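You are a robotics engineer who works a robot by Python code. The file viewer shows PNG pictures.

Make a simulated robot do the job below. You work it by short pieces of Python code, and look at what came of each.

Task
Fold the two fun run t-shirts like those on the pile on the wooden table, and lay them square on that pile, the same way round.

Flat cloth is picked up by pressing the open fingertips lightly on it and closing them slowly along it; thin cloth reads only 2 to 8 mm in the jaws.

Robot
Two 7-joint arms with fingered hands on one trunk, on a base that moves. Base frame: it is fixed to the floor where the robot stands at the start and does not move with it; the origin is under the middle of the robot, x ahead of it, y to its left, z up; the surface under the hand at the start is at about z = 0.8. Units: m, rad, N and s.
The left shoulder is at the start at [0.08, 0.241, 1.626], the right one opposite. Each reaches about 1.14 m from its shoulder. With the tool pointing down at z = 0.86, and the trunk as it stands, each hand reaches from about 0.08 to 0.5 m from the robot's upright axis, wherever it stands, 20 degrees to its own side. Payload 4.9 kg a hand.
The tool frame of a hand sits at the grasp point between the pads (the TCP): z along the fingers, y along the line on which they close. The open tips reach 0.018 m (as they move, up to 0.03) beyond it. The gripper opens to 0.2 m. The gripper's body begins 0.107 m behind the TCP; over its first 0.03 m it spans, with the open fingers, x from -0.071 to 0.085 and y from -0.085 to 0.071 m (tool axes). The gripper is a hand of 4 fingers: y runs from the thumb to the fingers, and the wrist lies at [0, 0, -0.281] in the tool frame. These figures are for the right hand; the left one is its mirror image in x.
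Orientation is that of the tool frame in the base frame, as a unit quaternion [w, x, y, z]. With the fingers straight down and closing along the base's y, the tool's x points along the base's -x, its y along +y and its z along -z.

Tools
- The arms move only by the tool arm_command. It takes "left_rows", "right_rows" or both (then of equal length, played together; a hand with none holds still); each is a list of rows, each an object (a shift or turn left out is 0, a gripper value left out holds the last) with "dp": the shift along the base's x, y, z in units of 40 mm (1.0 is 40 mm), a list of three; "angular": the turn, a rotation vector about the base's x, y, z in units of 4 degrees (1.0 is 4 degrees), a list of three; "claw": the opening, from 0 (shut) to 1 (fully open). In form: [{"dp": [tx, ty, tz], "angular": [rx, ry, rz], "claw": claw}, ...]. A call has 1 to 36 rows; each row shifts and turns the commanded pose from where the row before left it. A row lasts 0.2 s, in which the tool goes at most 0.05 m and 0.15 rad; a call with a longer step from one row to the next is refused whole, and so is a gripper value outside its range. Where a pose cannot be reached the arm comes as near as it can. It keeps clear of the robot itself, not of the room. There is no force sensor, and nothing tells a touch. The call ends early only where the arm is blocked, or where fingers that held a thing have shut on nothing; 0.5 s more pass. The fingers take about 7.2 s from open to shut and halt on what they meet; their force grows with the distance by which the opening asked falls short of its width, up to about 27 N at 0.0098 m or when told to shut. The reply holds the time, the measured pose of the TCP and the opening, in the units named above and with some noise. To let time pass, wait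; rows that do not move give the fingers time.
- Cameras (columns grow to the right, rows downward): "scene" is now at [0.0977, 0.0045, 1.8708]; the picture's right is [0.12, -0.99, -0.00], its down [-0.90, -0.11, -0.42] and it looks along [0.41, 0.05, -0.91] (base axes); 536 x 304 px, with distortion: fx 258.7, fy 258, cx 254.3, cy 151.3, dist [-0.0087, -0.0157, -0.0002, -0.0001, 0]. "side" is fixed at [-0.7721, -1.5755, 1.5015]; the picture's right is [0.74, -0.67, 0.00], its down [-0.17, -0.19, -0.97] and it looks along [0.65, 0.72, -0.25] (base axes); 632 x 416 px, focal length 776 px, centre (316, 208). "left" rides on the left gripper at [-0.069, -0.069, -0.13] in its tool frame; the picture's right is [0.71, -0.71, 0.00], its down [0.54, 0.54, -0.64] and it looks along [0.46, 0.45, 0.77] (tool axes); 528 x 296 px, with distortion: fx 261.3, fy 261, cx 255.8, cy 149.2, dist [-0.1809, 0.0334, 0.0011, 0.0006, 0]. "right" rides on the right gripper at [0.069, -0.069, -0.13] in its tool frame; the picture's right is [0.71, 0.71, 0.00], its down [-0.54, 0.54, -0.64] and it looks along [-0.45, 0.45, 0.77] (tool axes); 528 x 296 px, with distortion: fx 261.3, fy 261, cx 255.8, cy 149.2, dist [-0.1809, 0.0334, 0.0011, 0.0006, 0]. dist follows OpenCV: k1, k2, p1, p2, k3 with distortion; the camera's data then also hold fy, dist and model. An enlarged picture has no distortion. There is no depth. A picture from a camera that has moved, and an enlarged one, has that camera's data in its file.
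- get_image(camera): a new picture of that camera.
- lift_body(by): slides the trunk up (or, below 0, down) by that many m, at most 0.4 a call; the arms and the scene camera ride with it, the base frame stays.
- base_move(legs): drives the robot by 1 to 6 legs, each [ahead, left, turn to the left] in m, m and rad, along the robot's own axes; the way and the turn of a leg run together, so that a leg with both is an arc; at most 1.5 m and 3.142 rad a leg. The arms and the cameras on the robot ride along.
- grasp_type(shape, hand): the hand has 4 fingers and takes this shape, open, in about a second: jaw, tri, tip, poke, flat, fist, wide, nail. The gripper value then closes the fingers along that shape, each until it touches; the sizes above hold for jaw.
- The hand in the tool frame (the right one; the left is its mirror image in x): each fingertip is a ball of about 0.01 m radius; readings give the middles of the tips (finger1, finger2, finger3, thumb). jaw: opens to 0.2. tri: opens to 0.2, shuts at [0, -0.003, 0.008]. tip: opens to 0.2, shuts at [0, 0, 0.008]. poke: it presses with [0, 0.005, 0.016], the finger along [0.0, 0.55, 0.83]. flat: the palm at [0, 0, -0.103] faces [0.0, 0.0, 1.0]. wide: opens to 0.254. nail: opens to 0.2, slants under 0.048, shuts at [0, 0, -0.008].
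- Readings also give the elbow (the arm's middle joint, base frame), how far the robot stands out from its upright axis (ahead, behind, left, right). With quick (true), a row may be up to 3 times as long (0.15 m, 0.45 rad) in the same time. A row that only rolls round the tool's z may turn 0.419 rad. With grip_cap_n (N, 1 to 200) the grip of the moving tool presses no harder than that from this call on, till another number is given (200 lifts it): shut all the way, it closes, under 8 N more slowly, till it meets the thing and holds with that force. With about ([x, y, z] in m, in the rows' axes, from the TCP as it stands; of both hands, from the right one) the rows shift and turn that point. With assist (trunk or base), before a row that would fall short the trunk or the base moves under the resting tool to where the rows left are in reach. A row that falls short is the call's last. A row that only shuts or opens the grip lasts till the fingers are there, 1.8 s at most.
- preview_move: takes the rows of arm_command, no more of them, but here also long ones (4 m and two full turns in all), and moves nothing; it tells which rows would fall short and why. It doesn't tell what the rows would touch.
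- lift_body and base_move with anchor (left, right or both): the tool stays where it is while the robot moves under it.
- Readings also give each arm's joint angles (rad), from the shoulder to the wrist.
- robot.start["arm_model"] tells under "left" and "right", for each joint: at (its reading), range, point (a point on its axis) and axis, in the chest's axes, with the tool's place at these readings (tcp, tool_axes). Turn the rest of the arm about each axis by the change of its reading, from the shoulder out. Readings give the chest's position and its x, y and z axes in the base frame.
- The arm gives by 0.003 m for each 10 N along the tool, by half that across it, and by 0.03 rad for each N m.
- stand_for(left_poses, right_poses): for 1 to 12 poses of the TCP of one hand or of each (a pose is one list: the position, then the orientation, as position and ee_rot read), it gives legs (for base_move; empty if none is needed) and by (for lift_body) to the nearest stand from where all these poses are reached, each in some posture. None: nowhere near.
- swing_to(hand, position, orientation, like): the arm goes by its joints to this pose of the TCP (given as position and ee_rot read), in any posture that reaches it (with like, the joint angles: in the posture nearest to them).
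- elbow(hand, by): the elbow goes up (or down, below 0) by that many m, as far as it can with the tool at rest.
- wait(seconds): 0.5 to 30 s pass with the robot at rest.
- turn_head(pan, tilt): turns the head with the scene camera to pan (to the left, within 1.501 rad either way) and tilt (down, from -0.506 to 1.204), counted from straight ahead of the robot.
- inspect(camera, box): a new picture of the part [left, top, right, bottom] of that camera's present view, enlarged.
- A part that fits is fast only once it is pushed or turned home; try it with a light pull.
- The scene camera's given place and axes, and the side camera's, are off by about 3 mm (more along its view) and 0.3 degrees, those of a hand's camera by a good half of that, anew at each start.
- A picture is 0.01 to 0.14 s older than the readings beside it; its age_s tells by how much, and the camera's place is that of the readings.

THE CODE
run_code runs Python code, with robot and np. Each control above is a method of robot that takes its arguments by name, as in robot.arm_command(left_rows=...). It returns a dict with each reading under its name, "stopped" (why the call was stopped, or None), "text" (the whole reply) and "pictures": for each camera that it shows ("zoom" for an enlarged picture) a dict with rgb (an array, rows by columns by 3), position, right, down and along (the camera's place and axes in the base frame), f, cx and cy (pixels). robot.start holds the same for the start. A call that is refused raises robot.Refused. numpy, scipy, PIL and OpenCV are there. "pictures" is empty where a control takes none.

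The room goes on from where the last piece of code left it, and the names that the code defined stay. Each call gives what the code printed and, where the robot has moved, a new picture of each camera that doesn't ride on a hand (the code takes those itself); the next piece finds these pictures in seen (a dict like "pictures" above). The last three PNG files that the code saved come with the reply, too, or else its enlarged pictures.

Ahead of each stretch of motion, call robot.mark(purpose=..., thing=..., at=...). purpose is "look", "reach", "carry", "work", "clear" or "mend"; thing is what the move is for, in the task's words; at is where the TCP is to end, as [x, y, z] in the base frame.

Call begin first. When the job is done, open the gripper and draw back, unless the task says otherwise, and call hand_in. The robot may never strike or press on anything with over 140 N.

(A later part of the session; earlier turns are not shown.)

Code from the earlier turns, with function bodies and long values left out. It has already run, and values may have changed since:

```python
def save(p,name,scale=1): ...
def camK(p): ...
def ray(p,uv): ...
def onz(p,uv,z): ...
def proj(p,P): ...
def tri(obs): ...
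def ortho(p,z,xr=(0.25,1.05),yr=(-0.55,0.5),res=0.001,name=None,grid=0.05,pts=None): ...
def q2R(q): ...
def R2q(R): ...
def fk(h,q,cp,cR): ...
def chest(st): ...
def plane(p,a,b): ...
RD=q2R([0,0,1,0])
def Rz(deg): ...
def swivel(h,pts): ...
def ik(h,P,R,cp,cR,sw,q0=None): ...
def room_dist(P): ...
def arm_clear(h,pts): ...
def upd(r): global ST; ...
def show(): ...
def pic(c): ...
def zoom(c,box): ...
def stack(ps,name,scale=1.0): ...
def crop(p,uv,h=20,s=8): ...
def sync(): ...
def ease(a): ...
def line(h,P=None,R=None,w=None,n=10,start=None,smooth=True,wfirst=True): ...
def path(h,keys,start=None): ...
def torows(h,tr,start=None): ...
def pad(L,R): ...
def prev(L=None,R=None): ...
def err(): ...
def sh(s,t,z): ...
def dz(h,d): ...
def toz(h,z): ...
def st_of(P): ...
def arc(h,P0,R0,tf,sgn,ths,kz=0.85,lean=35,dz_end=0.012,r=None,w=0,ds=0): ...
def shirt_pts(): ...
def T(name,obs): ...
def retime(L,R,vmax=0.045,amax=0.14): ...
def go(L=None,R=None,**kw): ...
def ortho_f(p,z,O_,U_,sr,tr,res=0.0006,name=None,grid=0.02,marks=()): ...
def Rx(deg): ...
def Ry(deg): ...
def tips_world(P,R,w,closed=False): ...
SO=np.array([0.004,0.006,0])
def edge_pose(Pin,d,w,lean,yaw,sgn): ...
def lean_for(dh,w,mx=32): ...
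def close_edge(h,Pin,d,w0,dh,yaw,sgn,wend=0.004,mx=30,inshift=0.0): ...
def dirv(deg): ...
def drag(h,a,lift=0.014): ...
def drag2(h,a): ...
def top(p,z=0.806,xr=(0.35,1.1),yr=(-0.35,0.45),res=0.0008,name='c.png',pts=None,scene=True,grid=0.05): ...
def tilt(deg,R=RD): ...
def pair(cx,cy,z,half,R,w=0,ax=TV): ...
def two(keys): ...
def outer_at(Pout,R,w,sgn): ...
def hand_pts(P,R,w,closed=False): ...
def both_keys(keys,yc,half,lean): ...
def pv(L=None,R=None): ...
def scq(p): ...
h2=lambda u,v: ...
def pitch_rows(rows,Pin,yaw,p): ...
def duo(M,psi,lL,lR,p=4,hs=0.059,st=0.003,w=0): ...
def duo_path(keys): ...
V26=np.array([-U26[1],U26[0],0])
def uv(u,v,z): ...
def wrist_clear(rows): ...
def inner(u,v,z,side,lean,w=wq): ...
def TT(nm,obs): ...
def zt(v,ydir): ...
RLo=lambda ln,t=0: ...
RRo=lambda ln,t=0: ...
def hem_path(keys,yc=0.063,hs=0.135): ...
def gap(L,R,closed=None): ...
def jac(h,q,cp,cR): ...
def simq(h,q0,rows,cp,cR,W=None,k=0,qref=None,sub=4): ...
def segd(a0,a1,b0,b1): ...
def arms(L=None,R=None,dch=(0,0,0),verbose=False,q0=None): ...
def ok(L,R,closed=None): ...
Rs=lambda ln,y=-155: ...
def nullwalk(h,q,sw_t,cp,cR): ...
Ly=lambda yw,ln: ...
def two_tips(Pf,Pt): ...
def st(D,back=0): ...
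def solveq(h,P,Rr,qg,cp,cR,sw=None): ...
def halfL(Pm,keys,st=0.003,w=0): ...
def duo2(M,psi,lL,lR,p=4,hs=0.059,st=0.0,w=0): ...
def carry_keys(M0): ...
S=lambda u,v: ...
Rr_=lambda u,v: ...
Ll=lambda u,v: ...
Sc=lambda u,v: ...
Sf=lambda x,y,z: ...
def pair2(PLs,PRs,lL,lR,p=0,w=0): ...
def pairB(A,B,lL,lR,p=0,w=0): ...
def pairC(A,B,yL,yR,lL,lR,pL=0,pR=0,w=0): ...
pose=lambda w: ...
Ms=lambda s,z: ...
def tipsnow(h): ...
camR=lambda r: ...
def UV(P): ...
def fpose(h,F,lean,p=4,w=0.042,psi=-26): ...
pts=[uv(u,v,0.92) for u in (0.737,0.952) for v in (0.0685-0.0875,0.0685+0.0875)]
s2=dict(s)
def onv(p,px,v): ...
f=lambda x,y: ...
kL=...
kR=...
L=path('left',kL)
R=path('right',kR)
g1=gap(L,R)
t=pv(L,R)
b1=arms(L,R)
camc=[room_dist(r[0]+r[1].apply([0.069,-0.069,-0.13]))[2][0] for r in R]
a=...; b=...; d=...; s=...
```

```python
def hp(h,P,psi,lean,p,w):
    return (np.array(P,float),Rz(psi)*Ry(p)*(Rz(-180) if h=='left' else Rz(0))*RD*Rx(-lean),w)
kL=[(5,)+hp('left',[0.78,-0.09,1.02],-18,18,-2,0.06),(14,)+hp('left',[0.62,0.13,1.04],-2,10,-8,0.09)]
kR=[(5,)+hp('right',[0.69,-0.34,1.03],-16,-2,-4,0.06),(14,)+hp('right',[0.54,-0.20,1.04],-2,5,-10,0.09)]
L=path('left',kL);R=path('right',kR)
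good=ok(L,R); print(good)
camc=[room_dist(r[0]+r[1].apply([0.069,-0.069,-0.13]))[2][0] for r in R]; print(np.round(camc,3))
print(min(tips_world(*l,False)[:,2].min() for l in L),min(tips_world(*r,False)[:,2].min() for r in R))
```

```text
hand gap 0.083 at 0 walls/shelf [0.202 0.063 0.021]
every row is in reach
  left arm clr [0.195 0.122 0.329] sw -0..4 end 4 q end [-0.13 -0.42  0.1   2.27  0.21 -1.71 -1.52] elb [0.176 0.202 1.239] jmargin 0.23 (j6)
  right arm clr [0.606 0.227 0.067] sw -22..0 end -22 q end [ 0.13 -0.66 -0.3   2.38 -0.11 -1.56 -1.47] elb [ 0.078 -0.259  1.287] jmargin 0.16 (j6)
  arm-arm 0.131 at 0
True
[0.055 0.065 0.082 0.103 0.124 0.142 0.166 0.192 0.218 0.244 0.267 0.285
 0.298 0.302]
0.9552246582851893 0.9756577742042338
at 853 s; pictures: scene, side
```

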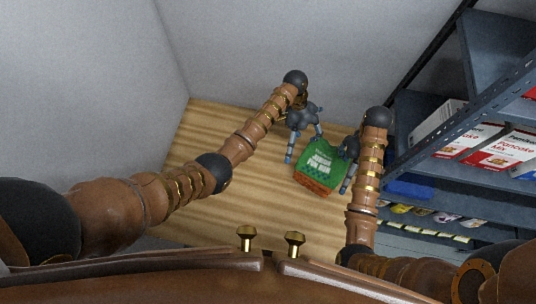

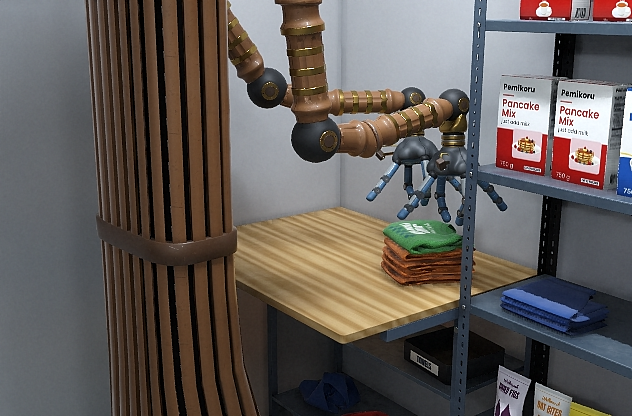

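```python
kL=[(5,)+hp('left',[0.78,-0.08,1.02],-18,18,-2,0.06),(15,)+hp('left',[0.62,0.17,1.04],-2,8,-8,0.09)]
kR=[(5,)+hp('right',[0.69,-0.32,1.03],-16,-2,-4,0.06),(15,)+hp('right',[0.58,-0.09,1.04],-2,3,-10,0.09)]
L=path('left',kL);R=path('right',kR)
if ok(L,R):
    robot.mark(purpose='clear',thing='pile of folded t-shirts',at=[float(x) for x in R[-1][0]])
    go(L,R); show()
    d=zoom('side',[375,205,480,290]); s=zoom('scene',[280,130,365,200])
    stack([s,d],'a.png',1.5)
    pts=[uv(u,v,0.92) for u in (0.737,0.952) for v in (0.0685-0.0875,0.0685+0.0875)]
    top(s,0.92,(0.58,0.98),(-0.5,-0.1),0.0005,'c.png',pts=pts)
```

```text
hand gap 0.083 at 0 walls/shelf [0.163 0.063 0.022]
every row is in reach
  left arm clr [0.166 0.122 0.33 ] sw -0..6 end 6 q end [-0.09 -0.42  0.15  2.27  0.21 -1.72 -1.61] elb [0.175 0.198 1.239] jmargin 0.21 (j6)
  right arm clr [0.483 0.227 0.068] sw -21..0 end -21 q end [ 0.04 -0.44 -0.56  2.23 -0.27 -1.66 -1.14] elb [ 0.16  -0.275  1.244] jmargin 0.16 (j6)
  arm-arm 0.131 at 0
left [0.6209 0.1701 1.0403] w 0.0902 zax [ 0.13 -0.14 -0.98] q [-0.09 -0.42  0.14  2.28  0.21 -1.72 -1.61] elb [0.175, 0.196, 1.239] sw 5 clr [0.166, 0.467, 0.645]
right [ 0.5803 -0.0894  1.0389] w 0.0906 zax [ 0.17  0.04 -0.98] q [-0.   -0.43 -0.54  2.23 -0.26 -1.67 -1.11] elb [0.166, -0.284, 1.242] sw -19 clr [0.48, 0.49, 0.326]
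t 856.7 base [0.2387, -0.0621, -0.001] chest [0.2409, -0.0621, 1.6635]
at 857 s; pictures: scene, side, a.png, c.png
```

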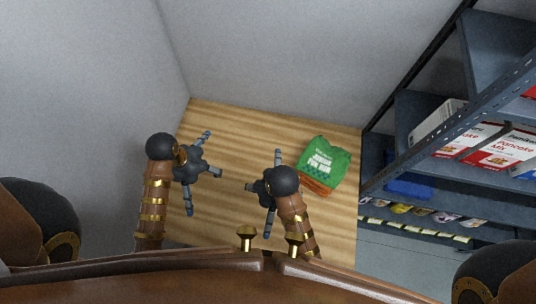

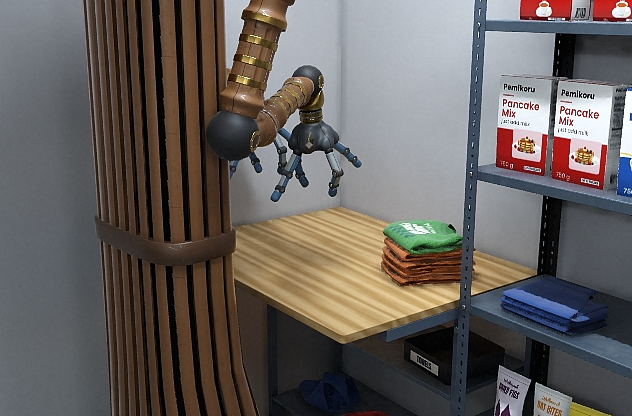

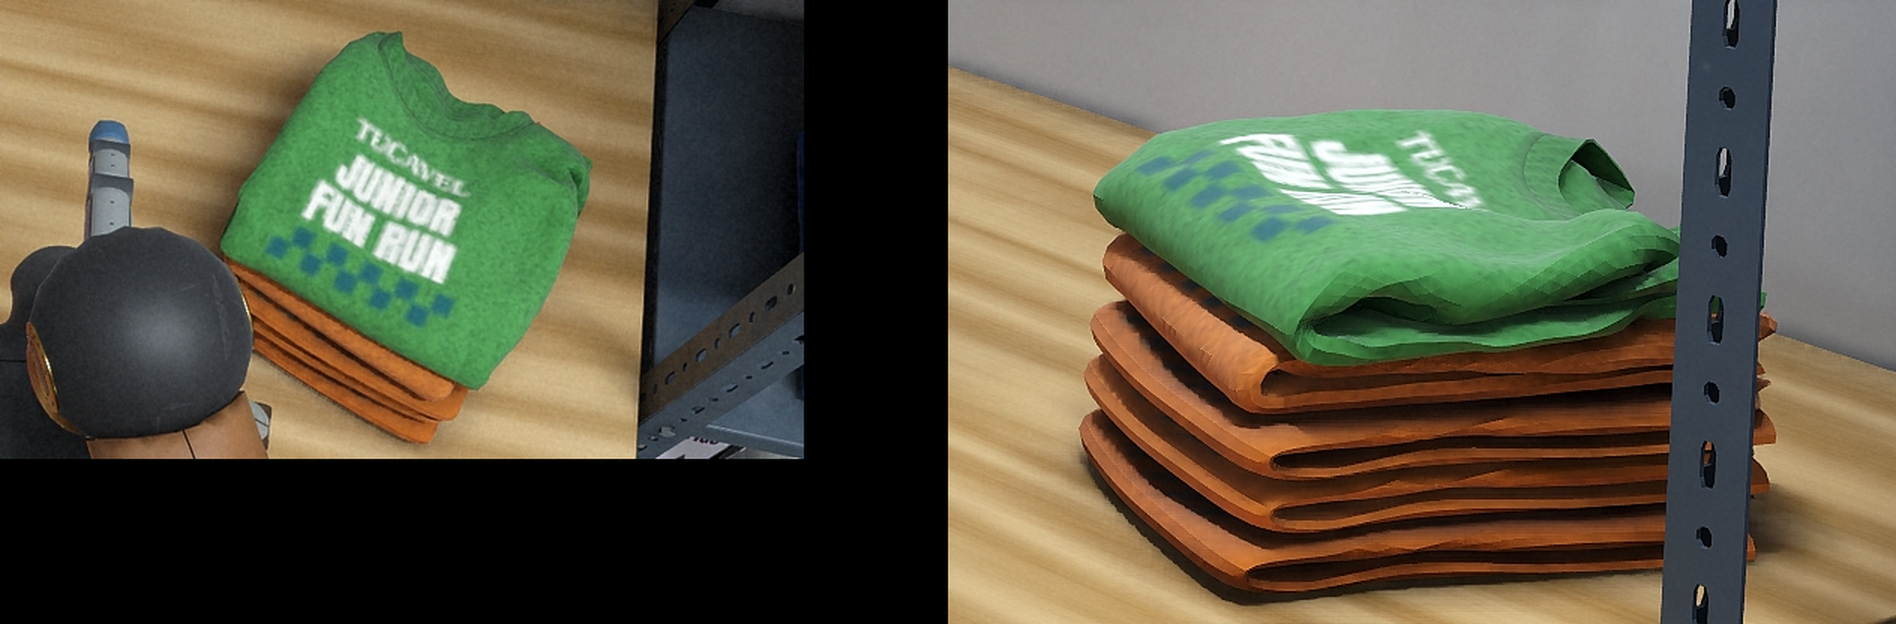

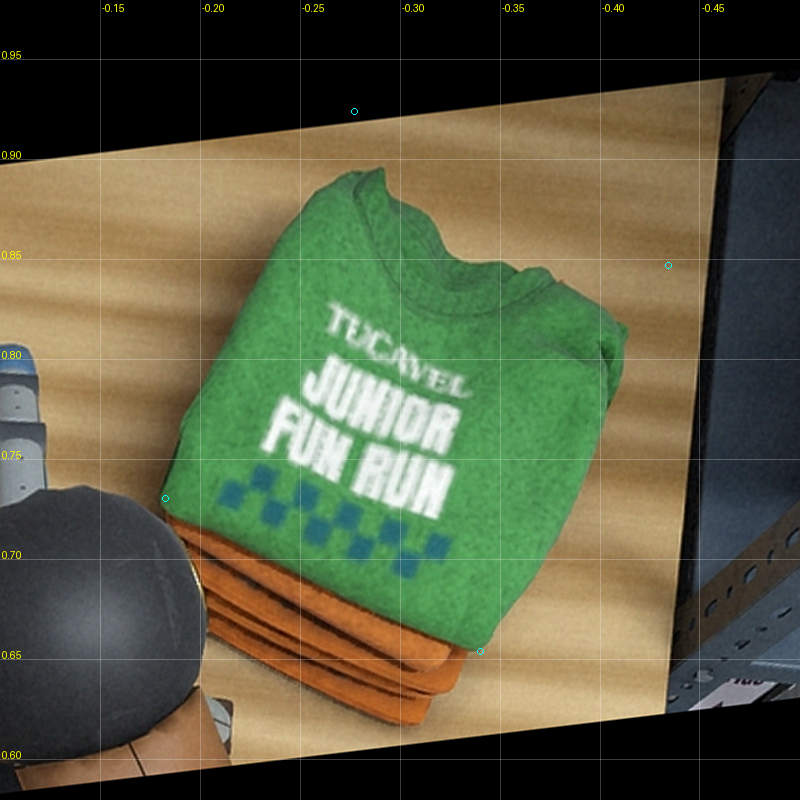

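```python
s2=dict(s); s2['position']=np.array(s['position'])-SO
g=lambda x,y:(x/1.5,y/1.5); f=lambda x,y:((x-948)/1.5,y/1.5)
for n,o in dict(gR=(g(482,388),f(1303,350)),gL=(g(221,250),f(1096,198)),collarL=(g(401,34),f(1633,200)),pR=(g(428,440),f(1248,585))).items():
    P,e=tri([(s2,o[0]),(d,o[1])]); print(n,UV(P),np.round(e,4))
st=robot.start['pictures']; print(st.keys())
stack([st['side'],pic('side')],'a.png',1.4)
```

```text
gR [ 0.7478 -0.0224  0.8991] [0.0005 0.0005]
gL [0.7392 0.1567 0.9036] [0.0002 0.0002]
collarL [0.9475 0.131  0.8935] [0.0004 0.0004]
pR [ 0.7324 -0.0172  0.813 ] [0.0007 0.0007]
dict_keys(['scene', 'right', 'left', 'side'])
at 857 s; pictures: a.png
```

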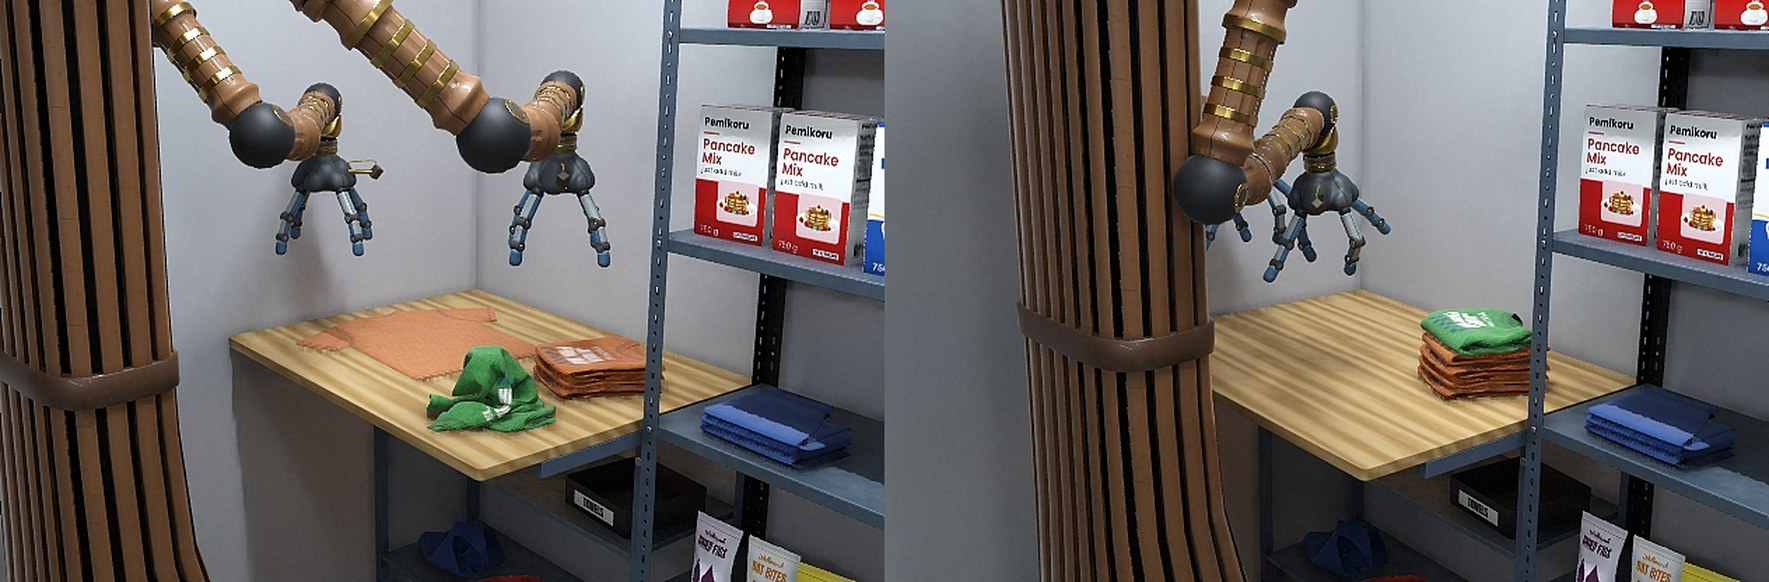

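Request:
hand_in()

```text
Handed in.
```

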